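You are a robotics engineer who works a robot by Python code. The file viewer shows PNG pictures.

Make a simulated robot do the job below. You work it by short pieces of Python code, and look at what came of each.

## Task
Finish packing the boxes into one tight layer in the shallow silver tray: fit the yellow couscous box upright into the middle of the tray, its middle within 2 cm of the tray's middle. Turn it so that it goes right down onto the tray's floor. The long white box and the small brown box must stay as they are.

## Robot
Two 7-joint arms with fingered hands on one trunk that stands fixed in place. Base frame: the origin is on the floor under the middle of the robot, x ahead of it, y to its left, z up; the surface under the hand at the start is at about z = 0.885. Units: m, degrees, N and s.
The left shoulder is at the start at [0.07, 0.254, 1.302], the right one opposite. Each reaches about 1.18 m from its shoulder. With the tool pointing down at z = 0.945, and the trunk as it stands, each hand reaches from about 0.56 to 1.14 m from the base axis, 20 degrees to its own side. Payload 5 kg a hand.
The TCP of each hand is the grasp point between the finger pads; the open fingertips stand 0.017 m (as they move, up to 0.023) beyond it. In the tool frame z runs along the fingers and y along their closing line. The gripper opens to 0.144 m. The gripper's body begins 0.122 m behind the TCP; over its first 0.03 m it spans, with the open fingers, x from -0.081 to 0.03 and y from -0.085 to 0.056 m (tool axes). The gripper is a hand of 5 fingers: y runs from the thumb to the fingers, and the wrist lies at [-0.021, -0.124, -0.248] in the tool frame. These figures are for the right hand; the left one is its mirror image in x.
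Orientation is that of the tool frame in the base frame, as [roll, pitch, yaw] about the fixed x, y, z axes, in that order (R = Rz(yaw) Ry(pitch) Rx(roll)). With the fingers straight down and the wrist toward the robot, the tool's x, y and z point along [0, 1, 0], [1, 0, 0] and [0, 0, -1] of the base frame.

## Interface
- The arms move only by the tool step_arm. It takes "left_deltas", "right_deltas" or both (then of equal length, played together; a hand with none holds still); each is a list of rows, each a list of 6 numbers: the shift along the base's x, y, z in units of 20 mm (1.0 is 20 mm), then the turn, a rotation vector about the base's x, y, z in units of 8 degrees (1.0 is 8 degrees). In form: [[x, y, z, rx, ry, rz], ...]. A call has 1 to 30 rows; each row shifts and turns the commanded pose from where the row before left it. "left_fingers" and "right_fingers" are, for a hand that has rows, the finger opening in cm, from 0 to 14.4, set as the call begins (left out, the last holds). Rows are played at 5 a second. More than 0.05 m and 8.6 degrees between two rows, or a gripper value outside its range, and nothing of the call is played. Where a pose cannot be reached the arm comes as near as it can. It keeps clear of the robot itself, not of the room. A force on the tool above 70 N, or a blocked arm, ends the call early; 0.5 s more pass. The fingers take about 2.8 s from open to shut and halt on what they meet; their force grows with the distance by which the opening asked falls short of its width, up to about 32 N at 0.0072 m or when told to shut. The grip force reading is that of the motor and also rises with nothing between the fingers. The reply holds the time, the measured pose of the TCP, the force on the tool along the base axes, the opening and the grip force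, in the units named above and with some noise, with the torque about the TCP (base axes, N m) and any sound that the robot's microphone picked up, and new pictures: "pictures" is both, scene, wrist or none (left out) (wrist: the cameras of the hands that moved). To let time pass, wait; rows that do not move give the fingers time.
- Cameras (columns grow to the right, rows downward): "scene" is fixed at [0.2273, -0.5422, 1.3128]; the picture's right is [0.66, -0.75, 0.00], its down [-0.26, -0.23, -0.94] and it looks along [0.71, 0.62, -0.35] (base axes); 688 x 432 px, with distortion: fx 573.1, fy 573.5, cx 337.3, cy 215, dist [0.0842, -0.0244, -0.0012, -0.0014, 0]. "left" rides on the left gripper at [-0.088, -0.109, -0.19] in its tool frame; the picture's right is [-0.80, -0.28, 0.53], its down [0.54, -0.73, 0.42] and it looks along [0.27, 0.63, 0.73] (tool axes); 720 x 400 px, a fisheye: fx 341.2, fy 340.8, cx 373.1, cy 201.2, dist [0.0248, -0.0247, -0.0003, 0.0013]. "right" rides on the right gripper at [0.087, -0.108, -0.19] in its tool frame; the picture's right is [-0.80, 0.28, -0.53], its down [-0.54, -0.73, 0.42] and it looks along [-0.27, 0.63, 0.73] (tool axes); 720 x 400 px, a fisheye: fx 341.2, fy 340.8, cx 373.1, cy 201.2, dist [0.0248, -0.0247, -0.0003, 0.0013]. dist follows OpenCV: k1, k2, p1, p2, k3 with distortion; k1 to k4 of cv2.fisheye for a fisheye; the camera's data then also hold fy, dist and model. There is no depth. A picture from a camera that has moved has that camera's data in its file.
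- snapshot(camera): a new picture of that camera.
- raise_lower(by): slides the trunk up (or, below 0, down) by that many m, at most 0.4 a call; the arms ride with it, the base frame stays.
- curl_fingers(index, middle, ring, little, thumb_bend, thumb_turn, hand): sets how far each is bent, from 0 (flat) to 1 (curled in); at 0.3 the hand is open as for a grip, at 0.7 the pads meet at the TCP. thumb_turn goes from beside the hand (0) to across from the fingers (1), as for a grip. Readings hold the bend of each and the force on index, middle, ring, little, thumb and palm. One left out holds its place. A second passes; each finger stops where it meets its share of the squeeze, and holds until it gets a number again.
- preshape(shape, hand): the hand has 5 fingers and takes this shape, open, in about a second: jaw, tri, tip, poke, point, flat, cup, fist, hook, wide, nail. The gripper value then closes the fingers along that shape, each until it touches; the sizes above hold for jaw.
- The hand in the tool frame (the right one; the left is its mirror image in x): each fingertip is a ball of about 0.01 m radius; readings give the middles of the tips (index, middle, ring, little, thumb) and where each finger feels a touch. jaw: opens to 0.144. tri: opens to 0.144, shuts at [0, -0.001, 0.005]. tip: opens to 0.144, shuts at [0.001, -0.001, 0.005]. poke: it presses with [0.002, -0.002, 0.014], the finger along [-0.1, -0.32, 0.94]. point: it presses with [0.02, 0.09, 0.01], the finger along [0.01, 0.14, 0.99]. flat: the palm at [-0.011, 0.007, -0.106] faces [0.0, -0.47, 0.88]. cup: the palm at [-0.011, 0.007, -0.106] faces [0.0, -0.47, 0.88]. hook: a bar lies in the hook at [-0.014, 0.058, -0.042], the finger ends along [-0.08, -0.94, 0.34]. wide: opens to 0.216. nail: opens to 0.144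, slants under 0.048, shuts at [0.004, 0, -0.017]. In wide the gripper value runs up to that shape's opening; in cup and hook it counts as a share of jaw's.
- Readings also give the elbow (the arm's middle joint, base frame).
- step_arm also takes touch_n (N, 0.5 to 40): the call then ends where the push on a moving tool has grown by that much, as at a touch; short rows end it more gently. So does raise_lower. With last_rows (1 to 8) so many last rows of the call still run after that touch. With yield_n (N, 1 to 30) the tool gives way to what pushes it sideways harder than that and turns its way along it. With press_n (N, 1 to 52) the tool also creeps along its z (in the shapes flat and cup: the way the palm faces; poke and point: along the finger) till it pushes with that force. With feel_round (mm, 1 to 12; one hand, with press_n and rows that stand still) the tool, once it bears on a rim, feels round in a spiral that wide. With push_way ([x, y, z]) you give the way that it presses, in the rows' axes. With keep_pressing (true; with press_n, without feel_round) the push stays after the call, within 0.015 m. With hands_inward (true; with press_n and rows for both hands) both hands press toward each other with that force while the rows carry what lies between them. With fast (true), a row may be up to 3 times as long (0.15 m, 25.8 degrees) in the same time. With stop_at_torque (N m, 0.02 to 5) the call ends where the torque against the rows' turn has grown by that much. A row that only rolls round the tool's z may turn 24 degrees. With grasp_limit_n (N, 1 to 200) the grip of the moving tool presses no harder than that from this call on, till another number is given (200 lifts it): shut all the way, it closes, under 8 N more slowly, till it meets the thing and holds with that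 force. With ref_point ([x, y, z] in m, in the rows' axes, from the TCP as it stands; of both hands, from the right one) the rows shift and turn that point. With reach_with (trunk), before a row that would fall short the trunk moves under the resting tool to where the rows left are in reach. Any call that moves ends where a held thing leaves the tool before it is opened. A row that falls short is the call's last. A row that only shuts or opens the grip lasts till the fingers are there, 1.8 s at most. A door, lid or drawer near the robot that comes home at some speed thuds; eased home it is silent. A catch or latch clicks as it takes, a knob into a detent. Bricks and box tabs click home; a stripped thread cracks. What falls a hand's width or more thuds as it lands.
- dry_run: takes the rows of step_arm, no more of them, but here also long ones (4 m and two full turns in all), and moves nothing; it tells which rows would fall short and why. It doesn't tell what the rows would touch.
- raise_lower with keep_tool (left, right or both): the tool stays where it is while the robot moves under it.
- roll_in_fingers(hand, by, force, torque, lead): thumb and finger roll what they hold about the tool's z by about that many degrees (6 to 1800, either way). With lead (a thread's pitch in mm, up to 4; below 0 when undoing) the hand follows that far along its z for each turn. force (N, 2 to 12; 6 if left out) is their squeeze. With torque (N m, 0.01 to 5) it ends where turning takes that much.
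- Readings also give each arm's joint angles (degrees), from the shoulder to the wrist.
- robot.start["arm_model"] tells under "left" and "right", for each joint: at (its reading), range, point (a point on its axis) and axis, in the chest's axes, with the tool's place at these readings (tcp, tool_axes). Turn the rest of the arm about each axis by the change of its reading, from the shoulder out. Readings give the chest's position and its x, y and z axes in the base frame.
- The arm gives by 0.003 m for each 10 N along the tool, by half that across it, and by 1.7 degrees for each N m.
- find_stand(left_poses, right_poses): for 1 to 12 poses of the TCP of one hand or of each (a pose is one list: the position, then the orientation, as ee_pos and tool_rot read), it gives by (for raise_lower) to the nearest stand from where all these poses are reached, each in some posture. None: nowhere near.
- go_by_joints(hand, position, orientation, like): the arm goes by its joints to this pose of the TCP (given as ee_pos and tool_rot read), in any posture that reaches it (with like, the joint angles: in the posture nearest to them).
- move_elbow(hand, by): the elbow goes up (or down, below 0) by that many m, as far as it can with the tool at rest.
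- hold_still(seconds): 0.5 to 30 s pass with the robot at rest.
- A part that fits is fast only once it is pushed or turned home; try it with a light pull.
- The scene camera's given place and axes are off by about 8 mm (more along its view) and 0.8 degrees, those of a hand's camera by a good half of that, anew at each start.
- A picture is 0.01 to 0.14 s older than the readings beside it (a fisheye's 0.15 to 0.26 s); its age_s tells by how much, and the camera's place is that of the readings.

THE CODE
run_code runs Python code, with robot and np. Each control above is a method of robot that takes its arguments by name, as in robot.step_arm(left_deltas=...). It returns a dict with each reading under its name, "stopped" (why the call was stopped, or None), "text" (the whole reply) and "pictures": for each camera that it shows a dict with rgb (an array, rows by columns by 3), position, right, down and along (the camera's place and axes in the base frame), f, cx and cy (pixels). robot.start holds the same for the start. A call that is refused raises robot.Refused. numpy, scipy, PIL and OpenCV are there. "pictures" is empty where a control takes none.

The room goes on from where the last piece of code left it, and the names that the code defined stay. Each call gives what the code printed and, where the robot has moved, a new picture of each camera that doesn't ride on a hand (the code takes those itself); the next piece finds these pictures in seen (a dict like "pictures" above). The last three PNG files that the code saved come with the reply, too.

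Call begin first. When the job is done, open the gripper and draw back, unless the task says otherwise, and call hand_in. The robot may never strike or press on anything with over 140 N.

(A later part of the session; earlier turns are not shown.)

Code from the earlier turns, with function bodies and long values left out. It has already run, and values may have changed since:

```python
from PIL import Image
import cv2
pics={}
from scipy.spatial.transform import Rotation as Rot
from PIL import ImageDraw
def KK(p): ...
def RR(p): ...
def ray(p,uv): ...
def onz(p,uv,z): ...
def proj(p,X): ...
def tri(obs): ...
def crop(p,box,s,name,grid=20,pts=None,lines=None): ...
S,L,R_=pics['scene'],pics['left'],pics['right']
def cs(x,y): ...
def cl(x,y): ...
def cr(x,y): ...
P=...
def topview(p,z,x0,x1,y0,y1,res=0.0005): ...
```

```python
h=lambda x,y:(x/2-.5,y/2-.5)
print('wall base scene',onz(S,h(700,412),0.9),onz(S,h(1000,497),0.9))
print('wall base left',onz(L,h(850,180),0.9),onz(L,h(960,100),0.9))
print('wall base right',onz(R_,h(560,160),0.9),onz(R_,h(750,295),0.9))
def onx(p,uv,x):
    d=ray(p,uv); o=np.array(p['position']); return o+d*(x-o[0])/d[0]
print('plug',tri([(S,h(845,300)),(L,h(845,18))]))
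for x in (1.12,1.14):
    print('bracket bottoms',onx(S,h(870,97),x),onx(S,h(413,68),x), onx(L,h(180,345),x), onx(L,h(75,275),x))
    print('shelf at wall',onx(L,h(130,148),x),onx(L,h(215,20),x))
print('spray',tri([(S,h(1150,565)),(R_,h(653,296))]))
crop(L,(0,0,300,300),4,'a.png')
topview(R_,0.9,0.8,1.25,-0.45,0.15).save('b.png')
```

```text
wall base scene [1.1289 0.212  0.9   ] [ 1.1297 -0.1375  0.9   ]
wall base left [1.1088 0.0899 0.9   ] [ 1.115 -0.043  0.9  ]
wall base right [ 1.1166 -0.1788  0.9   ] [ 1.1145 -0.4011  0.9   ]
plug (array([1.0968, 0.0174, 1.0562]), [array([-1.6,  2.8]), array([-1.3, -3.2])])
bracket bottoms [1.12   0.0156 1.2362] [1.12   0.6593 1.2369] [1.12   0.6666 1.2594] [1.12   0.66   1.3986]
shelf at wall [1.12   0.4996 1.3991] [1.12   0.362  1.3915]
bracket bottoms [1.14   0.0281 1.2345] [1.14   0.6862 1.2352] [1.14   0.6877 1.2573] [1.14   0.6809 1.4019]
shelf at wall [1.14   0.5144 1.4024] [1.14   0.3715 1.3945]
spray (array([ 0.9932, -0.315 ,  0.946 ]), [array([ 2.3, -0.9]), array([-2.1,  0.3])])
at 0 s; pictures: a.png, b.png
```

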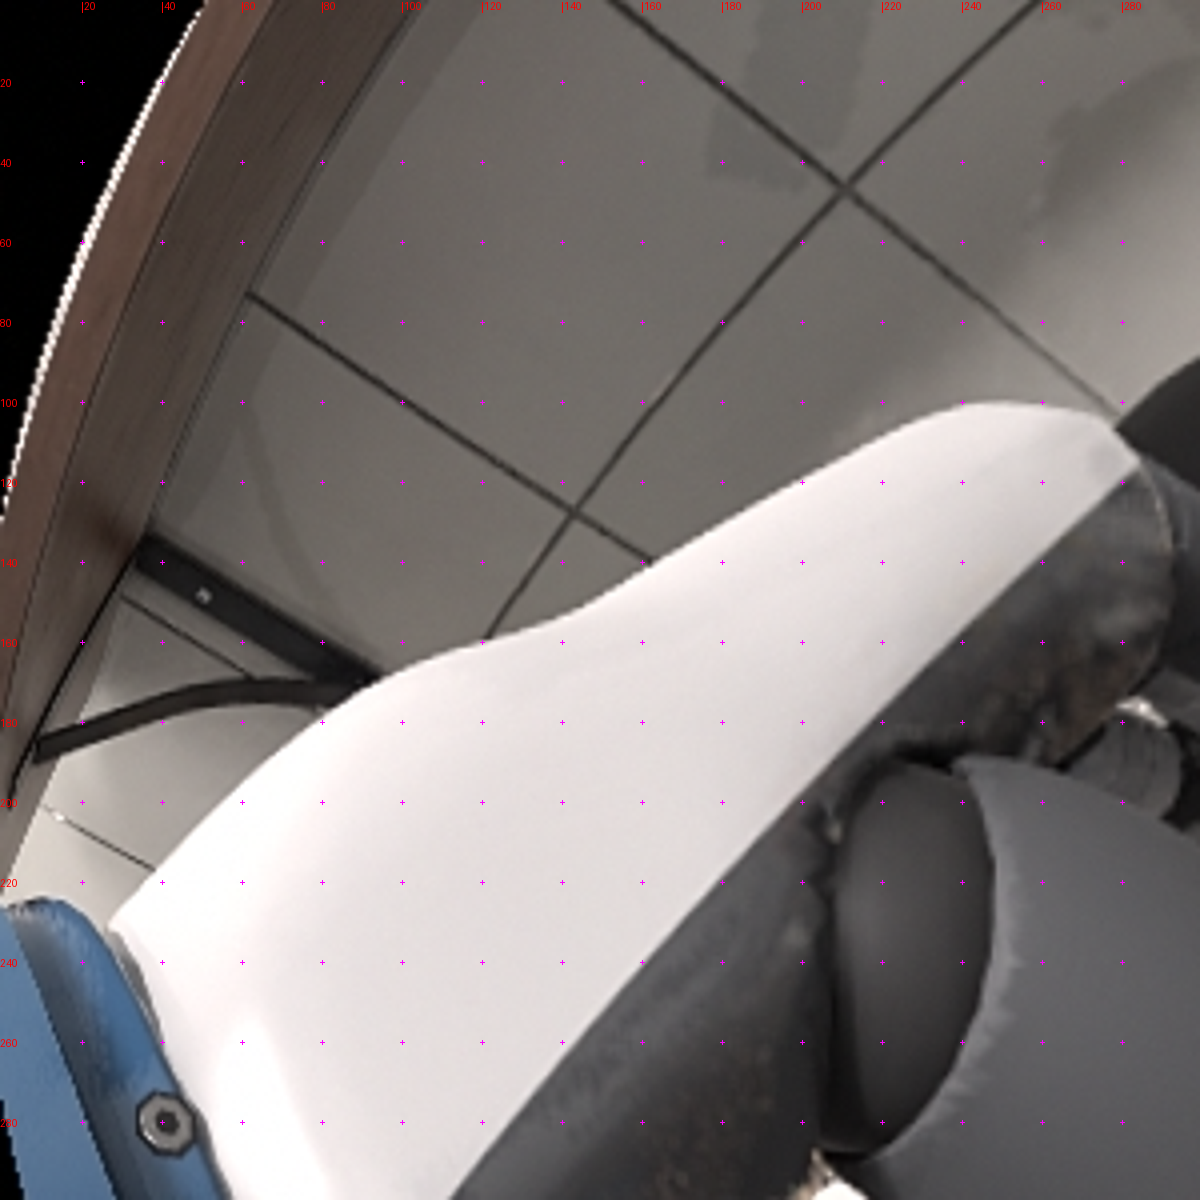

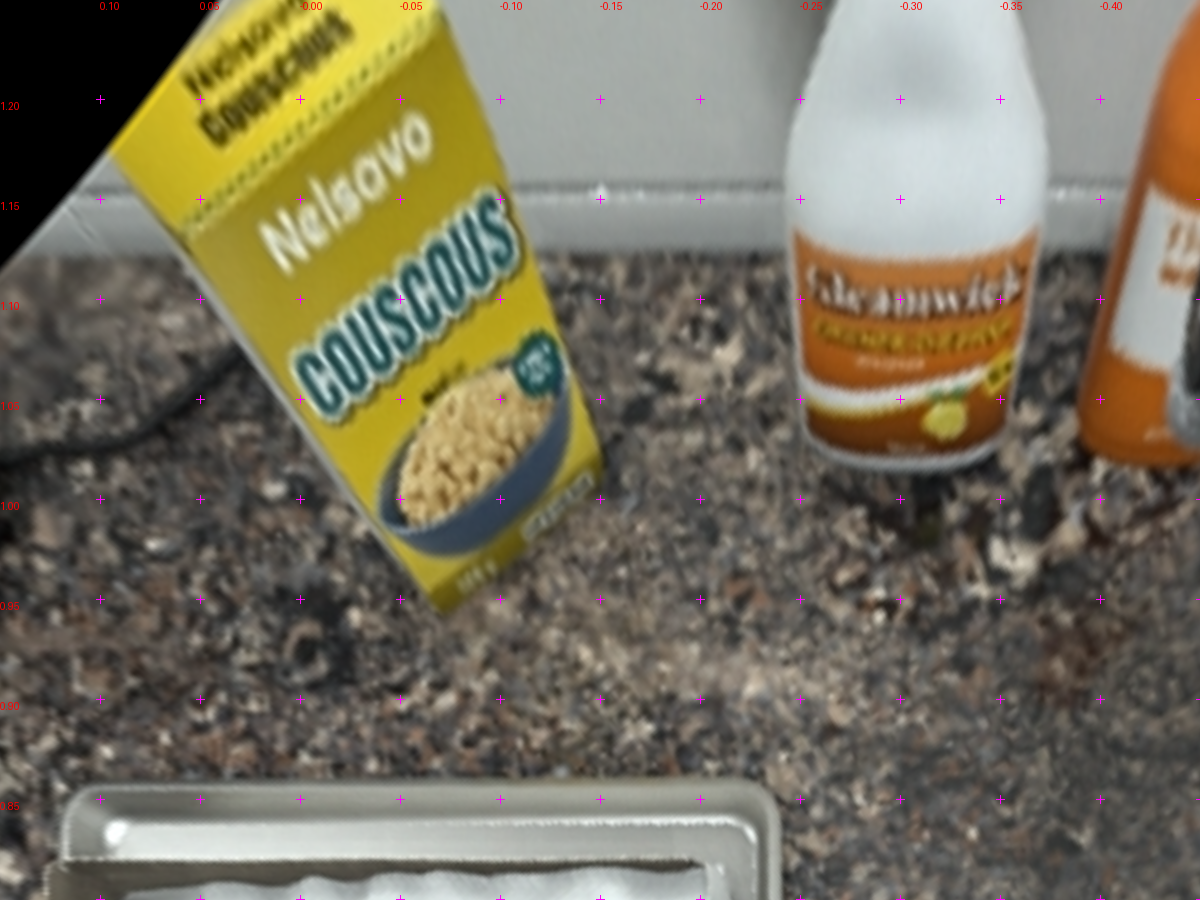

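```python
q=lambda x,y:(x/4-.5,y/4-.5)
for uv in [q(272,0),q(160,210),q(62,450),q(10,680)]: print('front lower edge',onz(L,uv,1.395))
print('bracket tip',onz(L,q(35,750),1.39))
st={'r':robot.start}
def upd(r):
    st['r']=r; return r
def pose(hand='right'):
    r=st['r']; return np.array(r[hand+'_ee_pos']),Rot.from_euler('xyz',r[hand+'_tool_rot'],degrees=True)
cmd={h_:pose(h_) for h_ in('left','right')}
def rows_to(pos,rot,hand='right',step=0.02,astep=5,frm=None):
    p0,r0=frm or cmd[hand]
    dp=np.array(pos)-p0; dr=(rot*r0.inv()).as_rotvec(degrees=True)
    n=max(1,int(np.ceil(max(np.linalg.norm(dp)/step,np.linalg.norm(dr)/astep))))
    return [list(map(float,np.r_[dp/n/0.02,dr/n/8]))]*n
def brief(r,hand='right'):
    print('t',r.get('clock'),'stopped',r.get('stopped'))
    for k in ['ee_pos','tool_rot','force','ft_torque','width','finger_force','finger forces','joint angles','elbow']: print('  ',k,r.get(hand+'_'+k))
def move(pos,rot,hand='right',step=0.02,astep=5,still=1,quiet=False,**kw):
    rows=rows_to(pos,rot,hand,step,astep)+[[0.]*6]*still
    assert len(rows)<=30,len(rows)
    r=upd(robot.step_arm(**{hand+'_deltas':rows},**kw))
    cmd[hand]=(np.array(pos,float),rot) if not r['stopped'] else pose(hand)
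    if not quiet: brief(r,hand)
    return r
def E(yaw,roll=180,pitch=0): return Rot.from_euler('xyz',[roll,pitch,yaw],degrees=True)
views=[]
def snap(c,name=None,s=2):
    p=robot.snapshot(camera=c)['pictures'][c]; p=dict(p); p['cam']=c; views.append(p)
    if name:
        im=Image.fromarray(p['rgb']); im.resize((im.width*s,im.height*s),Image.LANCZOS).save(name)
    return p
for c in pics: pics[c]['cam']=c; views.append(pics[c])
print(robot.dry_run(right_deltas=rows_to([0.74,-0.2,1.13],E(126)))['text'])
print(robot.dry_run(right_deltas=rows_to([0.991,-0.096,1.035],E(126)))['text'])
```

```text
front lower edge [0.8832 0.2645 1.395 ]
front lower edge [0.8807 0.3204 1.395 ]
front lower edge [0.8758 0.3928 1.395 ]
front lower edge [0.8877 0.4986 1.395 ]
bracket tip [0.9338 0.5878 1.39  ]
every row is in reach
right fingertips at the last pose, as now bent (base frame): [[0.799, -0.144, 1.125], [0.814, -0.164, 1.124], [0.829, -0.182, 1.13], [0.839, -0.202, 1.156], [0.671, -0.248, 1.127]]
every row is in reach
right fingertips at the last pose, as now bent (base frame): [[1.051, -0.04, 1.031], [1.066, -0.059, 1.03], [1.081, -0.077, 1.036], [1.091, -0.097, 1.062], [0.924, -0.143, 1.033]]
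at 0 s; pictures: scene
```

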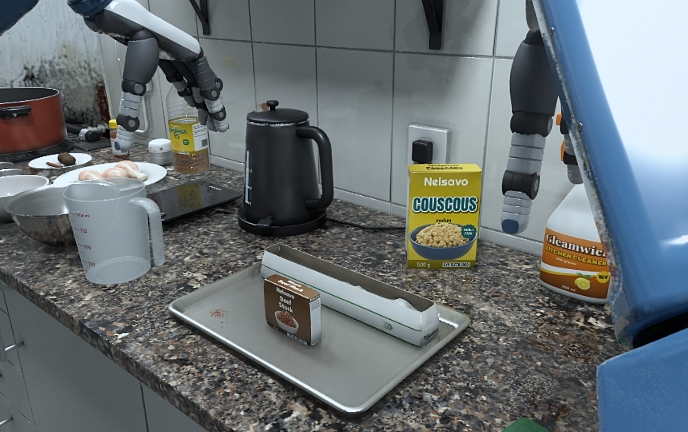

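```python
r=move([0.76,-0.20,1.12],E(90),right_fingers=9.0)
robot.hold_still(seconds=0.5)
snap('right','a.png'); snap('left','b.png');
```

```text
t 3.2 stopped None
   ee_pos [0.7605, -0.2, 1.1203]
   tool_rot [-179.9, 0.0, 90.0]
   force [0.3, -0.1, 0.2]
   ft_torque [-0.01, 0.0, -0.02]
   width 0.09
   finger_force 0.0
   finger forces [0.0, 0.1, 0.1, 0.1, 0.0, 0.1]
   joint angles [56.5, 33.2, -35.4, 111.8, 39.4, -105.4, 42.7]
   elbow [0.4218, -0.4934, 1.1031]
at 4 s; pictures: scene, a.png, b.png
```

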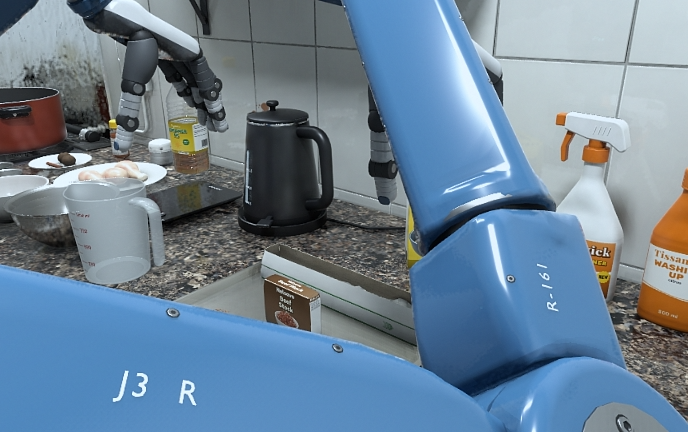

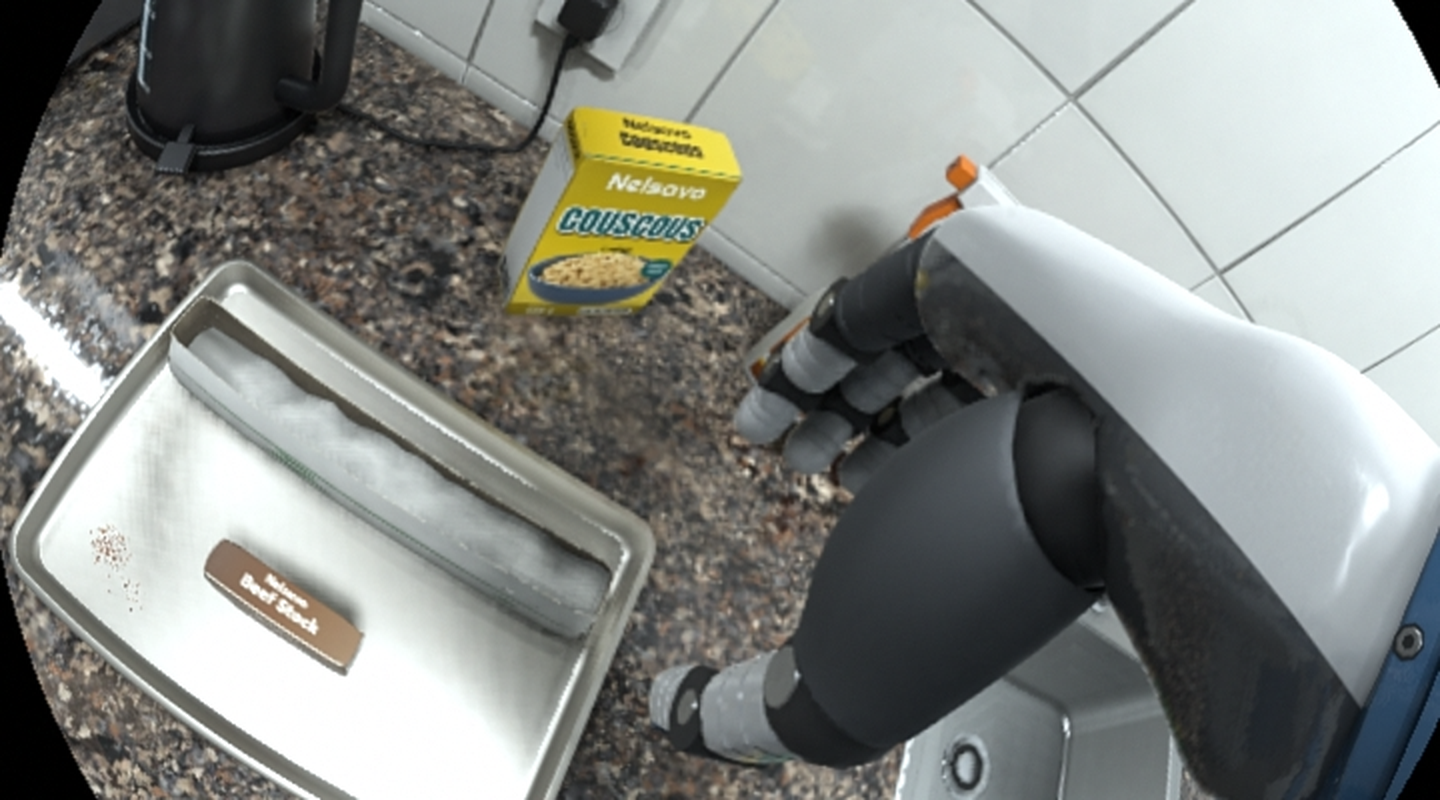

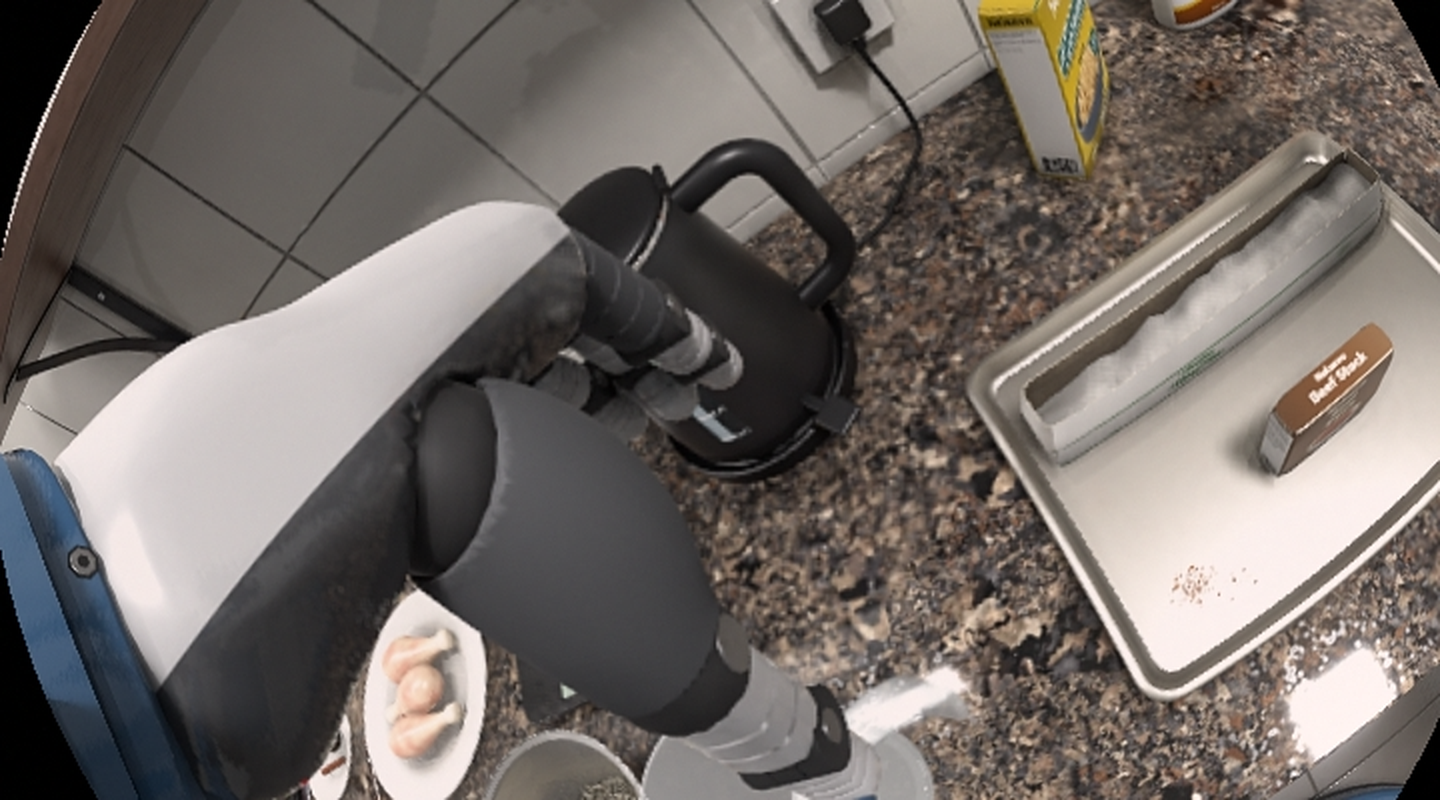

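```python
def campose(hand,pos,rot):
    p0=pics[hand]; r0=Rot.from_euler('xyz',robot.start[hand+'_tool_rot'],degrees=True); t0=np.array(robot.start[hand+'_ee_pos'])
    M=rot.as_matrix()@r0.as_matrix().T
    p=dict(p0); p['position']=np.array(pos)+M@(p0['position']-t0)
    for k in('right','down','along'): p[k]=M@p0[k]
    return p
poi=np.array([[0.99,-0.096,1.065],[0.88,-0.1,1.395],[0.9,-0.19,1.35],[0.73,-0.063,0.9],[0.73,-0.063,1.07]])
for yaw,tilt,pos in [(90,0,[0.71,0.2,1.124]),(45,20,[0.68,0.2,1.15]),(35,30,[0.68,0.2,1.17]),(20,20,[0.70,0.2,1.15]),(45,35,[0.68,0.22,1.2])]:
    rot=E(yaw,180-tilt)
    p=campose('left',pos,rot)
    print(yaw,tilt,'z',rot.as_matrix()[:,2],'cam',p['position'],np.round(proj(p,poi)).tolist())
    print(robot.dry_run(left_deltas=rows_to(pos,rot,'left'))['text'])
```

```text
90 0 z [ 0. -0. -1.] cam [0.6001 0.1111 1.3129] [[513.0, -15.0], [433.0, -260.0], [522.0, -232.0], [635.0, 190.0], [650.0, 99.0]]
every row is in reach
left fingertips at the last pose, as now bent (base frame): [[0.789, 0.191, 1.12], [0.79, 0.216, 1.119], [0.791, 0.239, 1.125], [0.788, 0.261, 1.151], [0.625, 0.2, 1.122]]
45 20 z [ 0.2418 -0.2418 -0.9397] cam [0.4984 0.2558 1.2899] [[377.0, 136.0], [288.0, -39.0], [336.0, -32.0], [534.0, 207.0], [489.0, 123.0]]
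every row is in reach
left fingertips at the last pose, as now bent (base frame): [[0.728, 0.139, 1.174], [0.746, 0.155, 1.173], [0.762, 0.173, 1.179], [0.769, 0.196, 1.203], [0.624, 0.254, 1.12]]
35 30 z [ 0.2868 -0.4096 -0.866 ] cam [0.4984 0.3043 1.2787] [[376.0, 198.0], [296.0, 29.0], [337.0, 38.0], [531.0, 253.0], [483.0, 172.0]]
every row is in reach
left fingertips at the last pose, as now bent (base frame): [[0.712, 0.135, 1.208], [0.734, 0.148, 1.207], [0.751, 0.163, 1.213], [0.76, 0.189, 1.234], [0.637, 0.257, 1.127]]
20 20 z [ 0.117  -0.3214 -0.9397] cam [0.5591 0.3273 1.2899] [[310.0, 197.0], [217.0, 24.0], [256.0, 34.0], [479.0, 224.0], [427.0, 150.0]]
every row is in reach
left fingertips at the last pose, as now bent (base frame): [[0.717, 0.124, 1.173], [0.741, 0.132, 1.173], [0.762, 0.141, 1.179], [0.779, 0.159, 1.202], [0.672, 0.273, 1.119]]
45 35 z [ 0.4056 -0.4056 -0.8192] cam [0.4769 0.2974 1.2917] [[432.0, 198.0], [359.0, 30.0], [401.0, 39.0], [577.0, 267.0], [536.0, 183.0]]
every row is in reach
left fingertips at the last pose, as now bent (base frame): [[0.72, 0.165, 1.244], [0.739, 0.182, 1.244], [0.753, 0.2, 1.249], [0.757, 0.228, 1.269], [0.631, 0.267, 1.151]]
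at 4 s; pictures: scene
```

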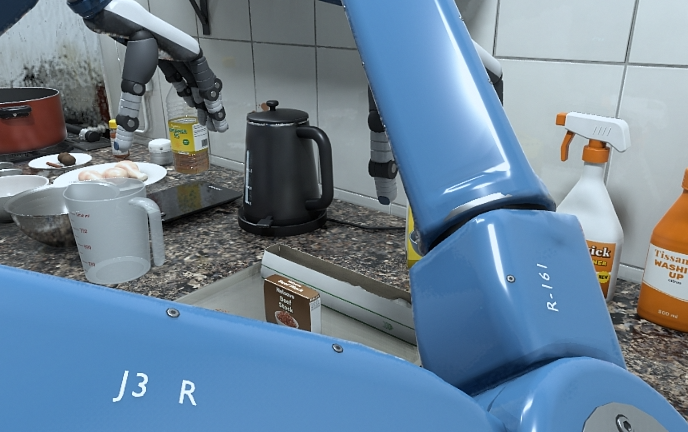

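```python
r=move([0.71,0.22,1.17],E(68,180-17),'left',astep=4)
robot.hold_still(seconds=0.5); snap('left','b.png')
if r['left_elbow'][2]>1.02 and not r['stopped']:
    r=move([0.71,0.23,1.21],E(45,180-35),'left',astep=4)
    robot.hold_still(seconds=0.5); snap('left','a.png')
```

```text
t 5.6 stopped None
   ee_pos [0.7088, 0.2199, 1.1687]
   tool_rot [163.1, 0.2, 68.2]
   force [0.6, 0.2, 0.3]
   ft_torque [-0.01, -0.01, -0.03]
   width 0.1436
   finger_force 0.1
   finger forces [0.0, 0.0, 0.0, 0.0, 0.0, 0.0]
   joint angles [55.0, 54.8, -37.0, 126.2, 54.5, -75.3, 34.9]
   elbow [0.3217, 0.6239, 1.1614]
t 8.7 stopped None
   ee_pos [0.7074, 0.2314, 1.2107]
   tool_rot [144.9, -0.2, 45.0]
   force [0.3, 0.7, 0.0]
   ft_torque [0.04, -0.01, -0.01]
   width 0.1437
   finger_force 0.1
   finger forces [0.1, 0.0, 0.0, 0.0, 0.0, 0.1]
   joint angles [43.1, 64.7, -27.2, 121.5, 83.2, -42.9, -0.3]
   elbow [0.2425, 0.669, 1.1695]
at 9 s; pictures: scene, b.png, a.png
```

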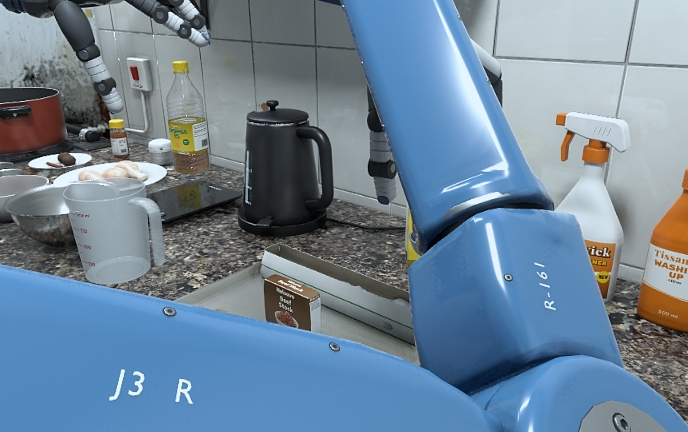

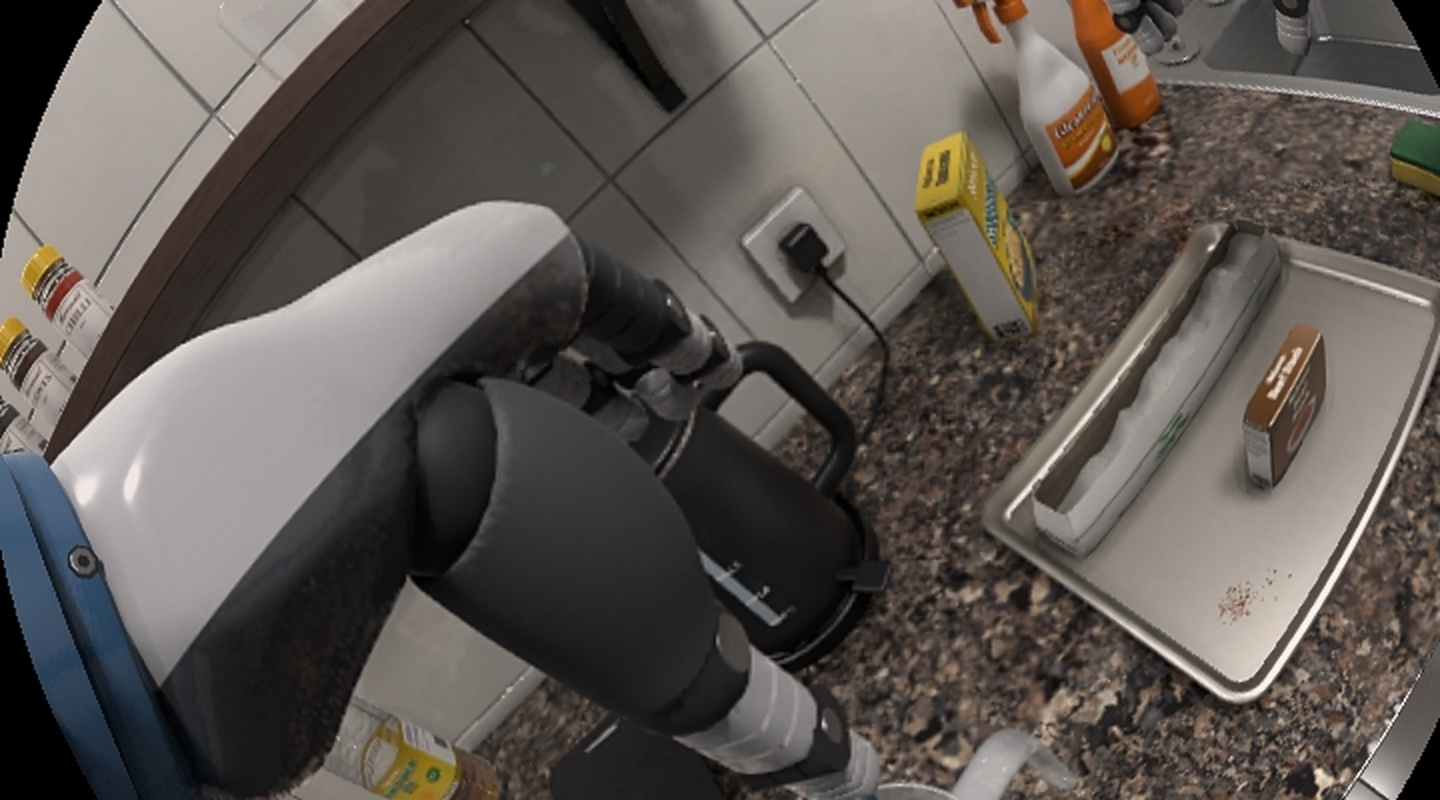

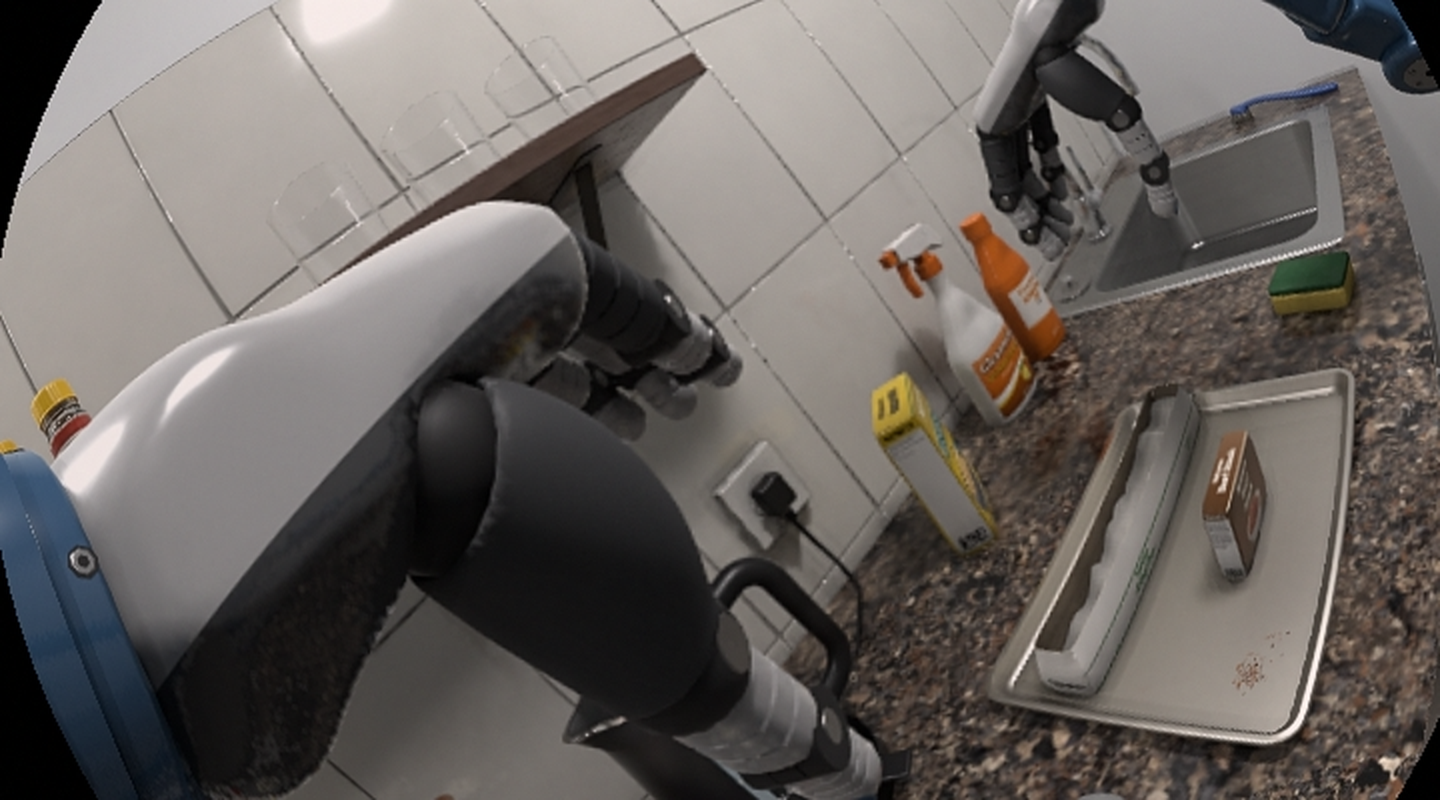

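```python
V=views[-1]
b=onx(V,h(620,172),1.125); print('shelf back corner',b,'front',onz(V,h(706,68),b[2]))
for i,v in enumerate(views): print(i,v['cam'],v['position'])
# match counter texture by rectified patches
def rect(p,z,cx,cy,half=0.03,res=0.001):
    g=np.arange(-half,half+1e-9,res); XX,YY=np.meshgrid(cx+g,cy+g,indexing='ij')
    uv=proj(p,np.c_[XX.ravel(),YY.ravel(),np.full(XX.size,z)]).astype(np.float32)
    ok=(uv[:,0].min()>2)&(uv[:,1].min()>2)&(uv[:,0].max()<p['rgb'].shape[1]-3)&(uv[:,1].max()<p['rgb'].shape[0]-3)
    gimg=cv2.cvtColor(p['rgb'],cv2.COLOR_RGB2GRAY).astype(np.float32)
    return cv2.GaussianBlur(cv2.remap(gimg,uv[:,0].reshape(XX.shape),uv[:,1].reshape(XX.shape),cv2.INTER_CUBIC),(0,0),1.2),ok
def match(pa,pb,x,y,z=0.9):
    a,oka=rect(pa,z,x,y,0.02); b,okb=rect(pb,z,x,y,0.04)
    if not(oka and okb) or a.std()<10: return None
    m=cv2.matchTemplate(b,a,cv2.TM_CCOEFF_NORMED); i,j=np.unravel_index(m.argmax(),m.shape)
    if m[i,j]<0.78 or i in(0,m.shape[0]-1) or j in(0,m.shape[1]-1): return None
    sub=lambda l,c,r:0.5*(l-r)/(l-2*c+r)
    di=i+sub(m[i-1,j],m[i,j],m[i+1,j])-20; dj=j+sub(m[i,j-1],m[i,j],m[i,j+1])-20
    return proj(pa,[x,y,z])[0],proj(pb,[x+di*.001,y+dj*.001,z])[0],m[i,j],di,dj
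grid=[(x,y) for x in np.arange(0.55,1.1,0.035) for y in np.arange(-0.36,0.3,0.035) if not(0.57<x<0.9 and -0.27<y<0.145)]
def allmatch(idx):
    M=[]
    for a in idx:
        for b_ in idx:
            if a<b_:
                mm=[(a,b_,x,y,m) for x,y in grid for m in [match(views[a],views[b_],x,y)] if m is not None]
                if mm: print(a,b_,len(mm),np.median([m[4][3:] for m in mm],axis=0))
                M+=mm
    return M
M=allmatch([0,1,2,3,5,6])
```

```text
shelf back corner [ 1.125  -0.0866  1.4075] front [ 0.9095 -0.074   1.4075]
0 scene [ 0.2273 -0.5422  1.3128]
1 left [0.5998 0.116  1.3129]
2 right [ 0.6301 -0.2811  1.3314]
3 right [ 0.6521 -0.1137  1.3086]
4 left [0.6002 0.1176 1.3139]
5 left [0.5297 0.1972 1.3195]
6 left [0.5049 0.3089 1.3039]
0 1 70 [-7.7537  0.0562]
0 2 75 [-10.013   -7.5427]
0 3 58 [-10.8333  -3.2139]
0 5 68 [-8.2105 -1.3448]
0 6 32 [-14.7901   4.5979]
1 2 69 [-1.5739 -8.5144]
1 3 72 [-1.9402 -2.8542]
1 5 100 [-0.5041 -1.4337]
1 6 55 [-5.9591  5.5031]
2 3 75 [-0.5279  5.9843]
2 5 74 [0.9454 6.4286]
2 6 57 [-4.1581 12.6509]
3 5 67 [1.4404 1.9246]
3 6 52 [-3.8424  7.6807]
5 6 84 [-5.1711  6.4259]
at 9 s; pictures: none, as the robot has not moved
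```

```python
r=move([0.78,-0.12,1.12],E(100),astep=4)
robot.hold_still(seconds=0.5); snap('right','b.png')
r=move([0.86,-0.17,1.11],E(126),astep=4)
robot.hold_still(seconds=0.5); snap('right','a.png'); snap('left','c.png');
```

```text
t 11.6 stopped None
   ee_pos [0.7796, -0.1186, 1.1191]
   tool_rot [179.9, -0.1, 100.0]
   force [0.5, 0.3, -0.8]
   ft_torque [0.02, 0.02, 0.0]
   width 0.09
   finger_force 0.1
   finger forces [0.0, 0.1, 0.0, 0.0, 0.1, 0.1]
   joint angles [59.3, 26.4, -39.0, 106.8, 40.2, -101.7, 37.1]
   elbow [0.4519, -0.443, 1.1094]
t 14.1 stopped None
   ee_pos [0.8568, -0.1677, 1.1102]
   tool_rot [179.7, 0.0, 125.7]
   force [1.3, -0.3, -0.1]
   ft_torque [-0.03, -0.02, -0.01]
   width 0.09
   finger_force 0.0
   finger forces [0.0, 0.0, 0.0, 0.0, 0.0, 0.1]
   joint angles [61.8, 28.5, -35.5, 88.7, 57.2, -87.8, 1.5]
   elbow [0.4567, -0.4586, 1.1289]
at 15 s; pictures: scene, b.png, a.png, c.png
```

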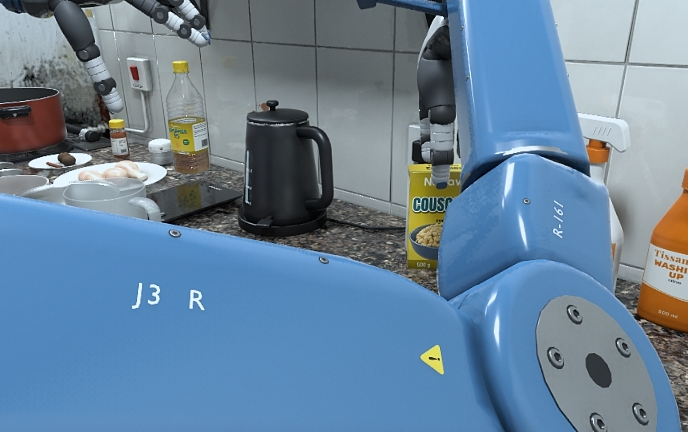

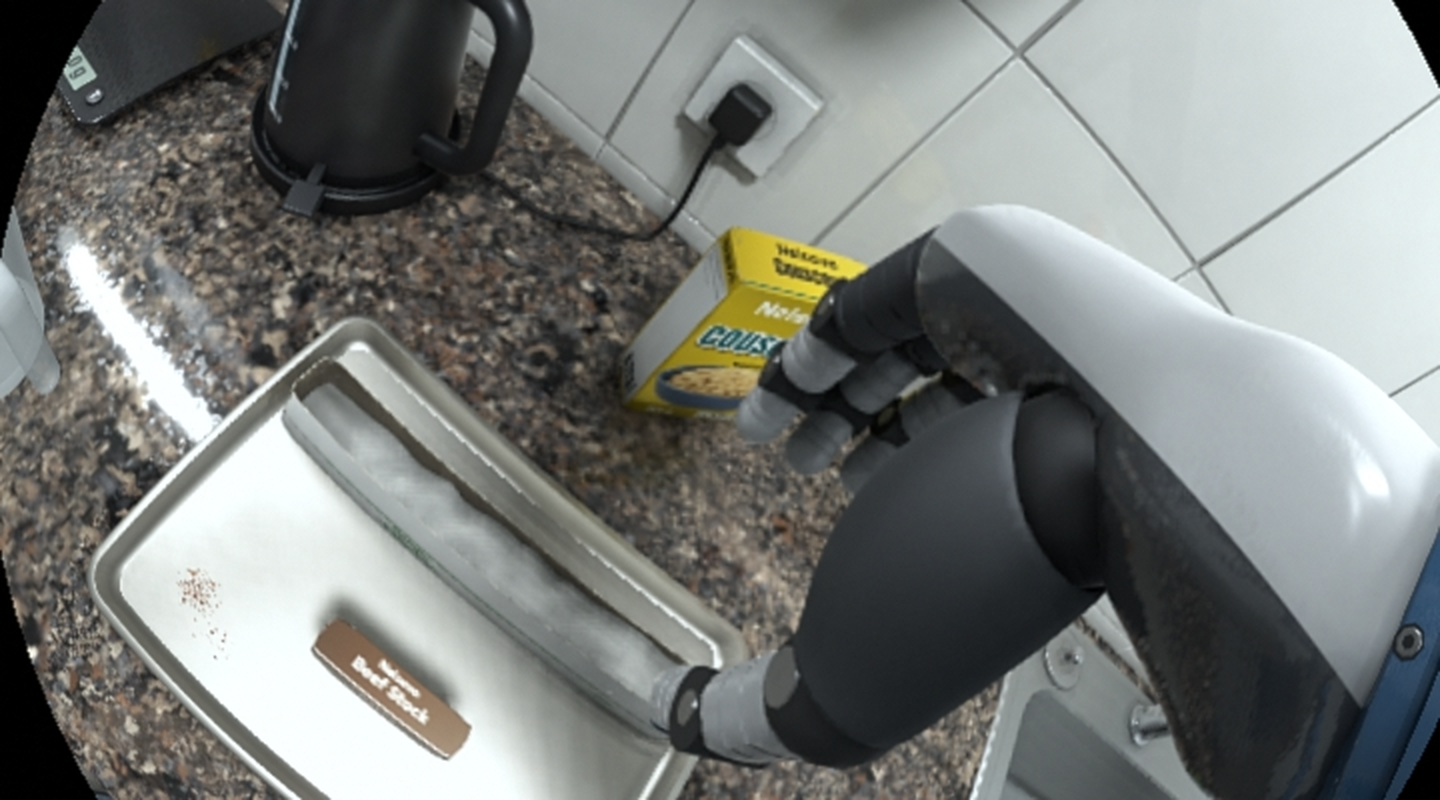

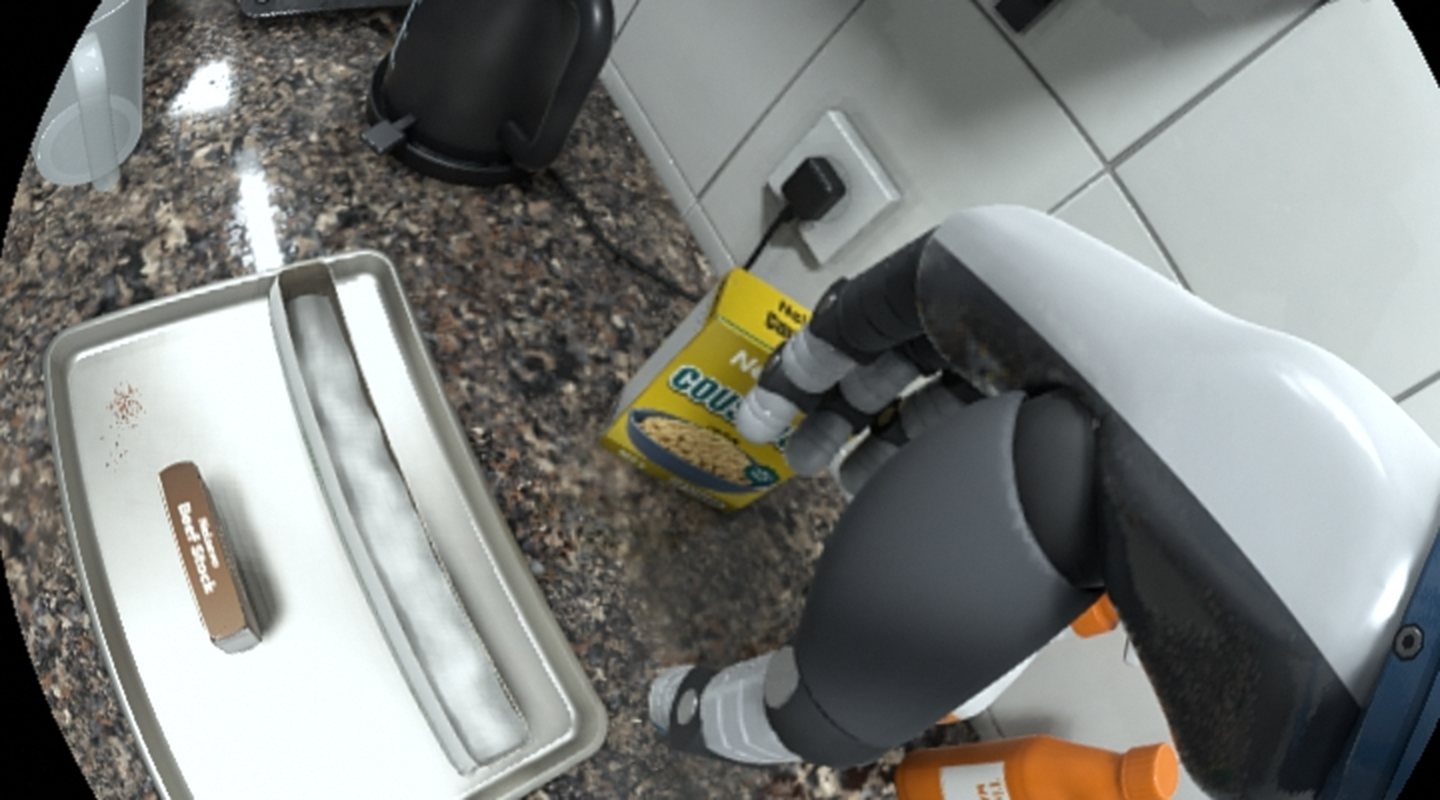

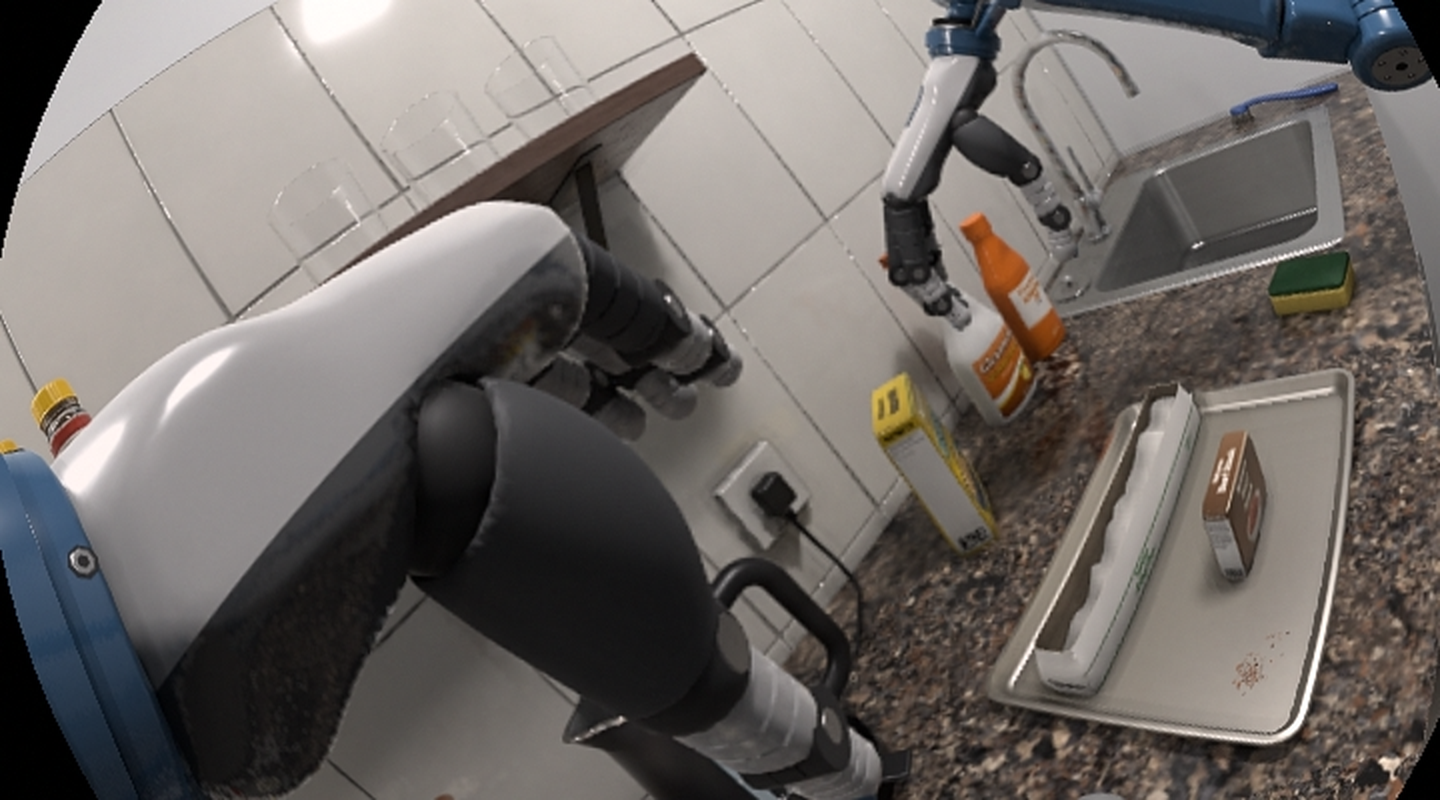

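```python
from scipy.optimize import least_squares
idx=[0,1,2,3,5,6,7,8]
import io,contextlib
with contextlib.redirect_stdout(io.StringIO()): M=allmatch(idx)
print(len(M))
cams=['scene','left','right']
def corr(p,m,e=None):
    R0=RR(p); U,_,Vt=np.linalg.svd(R0); R0=U@Vt
    R1=R0@Rot.from_rotvec(m[3:]).as_matrix(); pos=np.array(p['position'])+R0@m[:3]
    if e is not None: R1=Rot.from_rotvec(e[3:]).as_matrix()@R1; pos=pos+e[:3]
    q_=dict(p); q_['position']=pos; q_['right'],q_['down'],q_['along']=R1.T; return q_
def camray(p,uv): return RR(p).T@ray(p,uv)
A=np.array([m[0] for m in M]);B=np.array([m[1] for m in M])
da=np.array([camray(views[m[0]],m[4][0]) for m in M]); db=np.array([camray(views[m[1]],m[4][1]) for m in M])
def unpack(x):
    return {i:corr(views[i],x[6*cams.index(views[i]['cam']):][:6],x[19+6*k:25+6*k]) for k,i in enumerate(idx)}
def res(x):
    vs=unpack(x); z=x[18]
    Rs=np.zeros((len(views),3,3));Ps=np.zeros((len(views),3))
    for i in idx: Rs[i]=RR(vs[i]);Ps[i]=vs[i]['position']
    def hit(I,d):
        w=np.einsum('nij,nj->ni',Rs[I],d); return (Ps[I]+w*((z-Ps[I][:,2])/w[:,2])[:,None])[:,:2]
    e=(hit(A,da)-hit(B,db))/0.0012
    e=e/np.sqrt(1+ (e**2).sum(1,keepdims=True)/4)**0.8
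    pri=np.r_[x[:6]/np.r_[[.006]*3,[.01]*3],x[6:12]/np.r_[[.003]*3,[.006]*3],x[12:18]/np.r_[[.003]*3,[.006]*3],x[19:]/np.tile(np.r_[[.0005]*3,[.001]*3],len(idx))]
    return np.r_[e.ravel(),pri]
x0=np.zeros(19+6*len(idx));x0[18]=0.9
sol=least_squares(res,x0,x_scale=0.001); xs=sol.x
print(xs[:18].reshape(3,6),xs[18]); print(xs[19:].reshape(-1,6)); print(np.median(np.abs(sol.fun[:2*len(M)]))*1.2,'mm')
VS=unpack(xs)
mount={c:xs[6*i:6*i+6] for i,c in enumerate(cams)}
fix=lambda p:corr(p,mount[p['cam']])
mp={id(S):VS[0],id(L):VS[1],id(R_):VS[2]}
for k,o in P.items(): print(k,*tri([(mp[id(p)],uv) for p,uv in o]))
crop(views[3],(230,30,400,180),7,'a.png',grid=10)
crop(views[5],(430,50,560,190),7,'b.png',grid=10)
crop(views[8],(280,110,440,270),7,'c.png',grid=10)
```

```text
1655
[[ 0.0079 -0.0001 -0.0099 -0.0149 -0.0068  0.0108]
 [-0.0009  0.0022  0.0031 -0.0048  0.0029  0.0047]
 [ 0.0018  0.0007  0.0043 -0.0023 -0.0059  0.0016]] 0.8830044753770372
[[-0.     -0.0001  0.     -0.      0.0002  0.    ]
 [ 0.0004 -0.0001  0.0002  0.0004 -0.0015 -0.0007]
 [-0.0001  0.0003 -0.0003 -0.0001  0.0007  0.0005]
 [-0.0001 -0.0002 -0.     -0.0001 -0.0002 -0.0008]
 [-0.0006  0.0009  0.      0.0004  0.0016  0.0006]
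 [ 0.0002 -0.0009 -0.0002 -0.0001  0.0002 -0.0002]
 [-0.     -0.0002  0.0001 -0.0001 -0.0002  0.0006]
 [ 0.0003  0.0002  0.0001  0.0005  0.0001 -0.0003]]
0.12384819437525249 mm
cous_FBL [ 0.9512 -0.0659  0.8856] [array([ 0.4, -0.4]), array([0.1, 0.5]), array([-0.1,  0. ])]
cous_FBR [ 1.0212 -0.1522  0.8862] [array([ 0.5, -0.1]), array([-0.5,  0. ])]
cous_FTL [ 0.952  -0.0632  1.0511] [array([ 0.1, -0.6]), array([-0. ,  0.4]), array([0.1, 0.5])]
cous_FTR [ 1.0227 -0.1482  1.0527] [array([ 0.1, -0. ]), array([-0.1,  0. ])]
cous_BTR [ 1.0522 -0.1238  1.053 ] [array([ 0.1, -0. ]), array([-0.2,  0. ])]
cous_BTL [ 0.9825 -0.0384  1.0512] [array([-0.1,  0.1]), array([-0. , -0.1])]
white_FTL [0.7706 0.0859 0.9366] [array([ 0. , -0.4]), array([-0.4, -0.1]), array([-0. ,  0.7])]
white_BTL [0.8032 0.0866 0.9353] [array([0.3, 0.5]), array([ 0. , -0.4]), array([-0.6, -0.4])]
white_FTR [ 0.7707 -0.21    0.9372] [array([ 0., -0.]), array([0., 0.])]
white_BTR [ 0.8012 -0.2101  0.9373] [array([-0.6, -0.3]), array([-0.4, -0.1]), array([0.5, 0.7])]
white_FBR [ 0.7652 -0.214   0.8894] [array([-0., -0.]), array([0., 0.])]
brown_FTL [ 0.6765 -0.0205  0.957 ] [array([0.1, 0.6]), array([0.5, 0. ]), array([-0.2, -1. ])]
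brown_BTL [ 0.6958 -0.0193  0.9571] [array([0.1, 0.5]), array([ 0. , -0.5]), array([-0.5, -0.3])]
brown_FTR [ 0.6775 -0.1036  0.9555] [array([-0.2, -0.5]), array([-0.2,  0.2]), array([0.4, 0.5])]
brown_BTR [ 0.6954 -0.1038  0.9567] [array([-0.4, -0.1]), array([0.1, 0.1]), array([ 0.4, -0.1])]
brown_FBR [ 0.6768 -0.1025  0.8889] [array([-0.2, -0.1]), array([0.2, 0. ])]
brown_FBL [ 0.6765 -0.0203  0.8885] [array([ 0.3, -0.1]), array([0. , 0.4])]
spot [0.6553 0.0602 0.8847] [array([ 0.4, -0.1]), array([0. , 0.5])]
at 15 s; pictures: a.png, b.png, c.png
```

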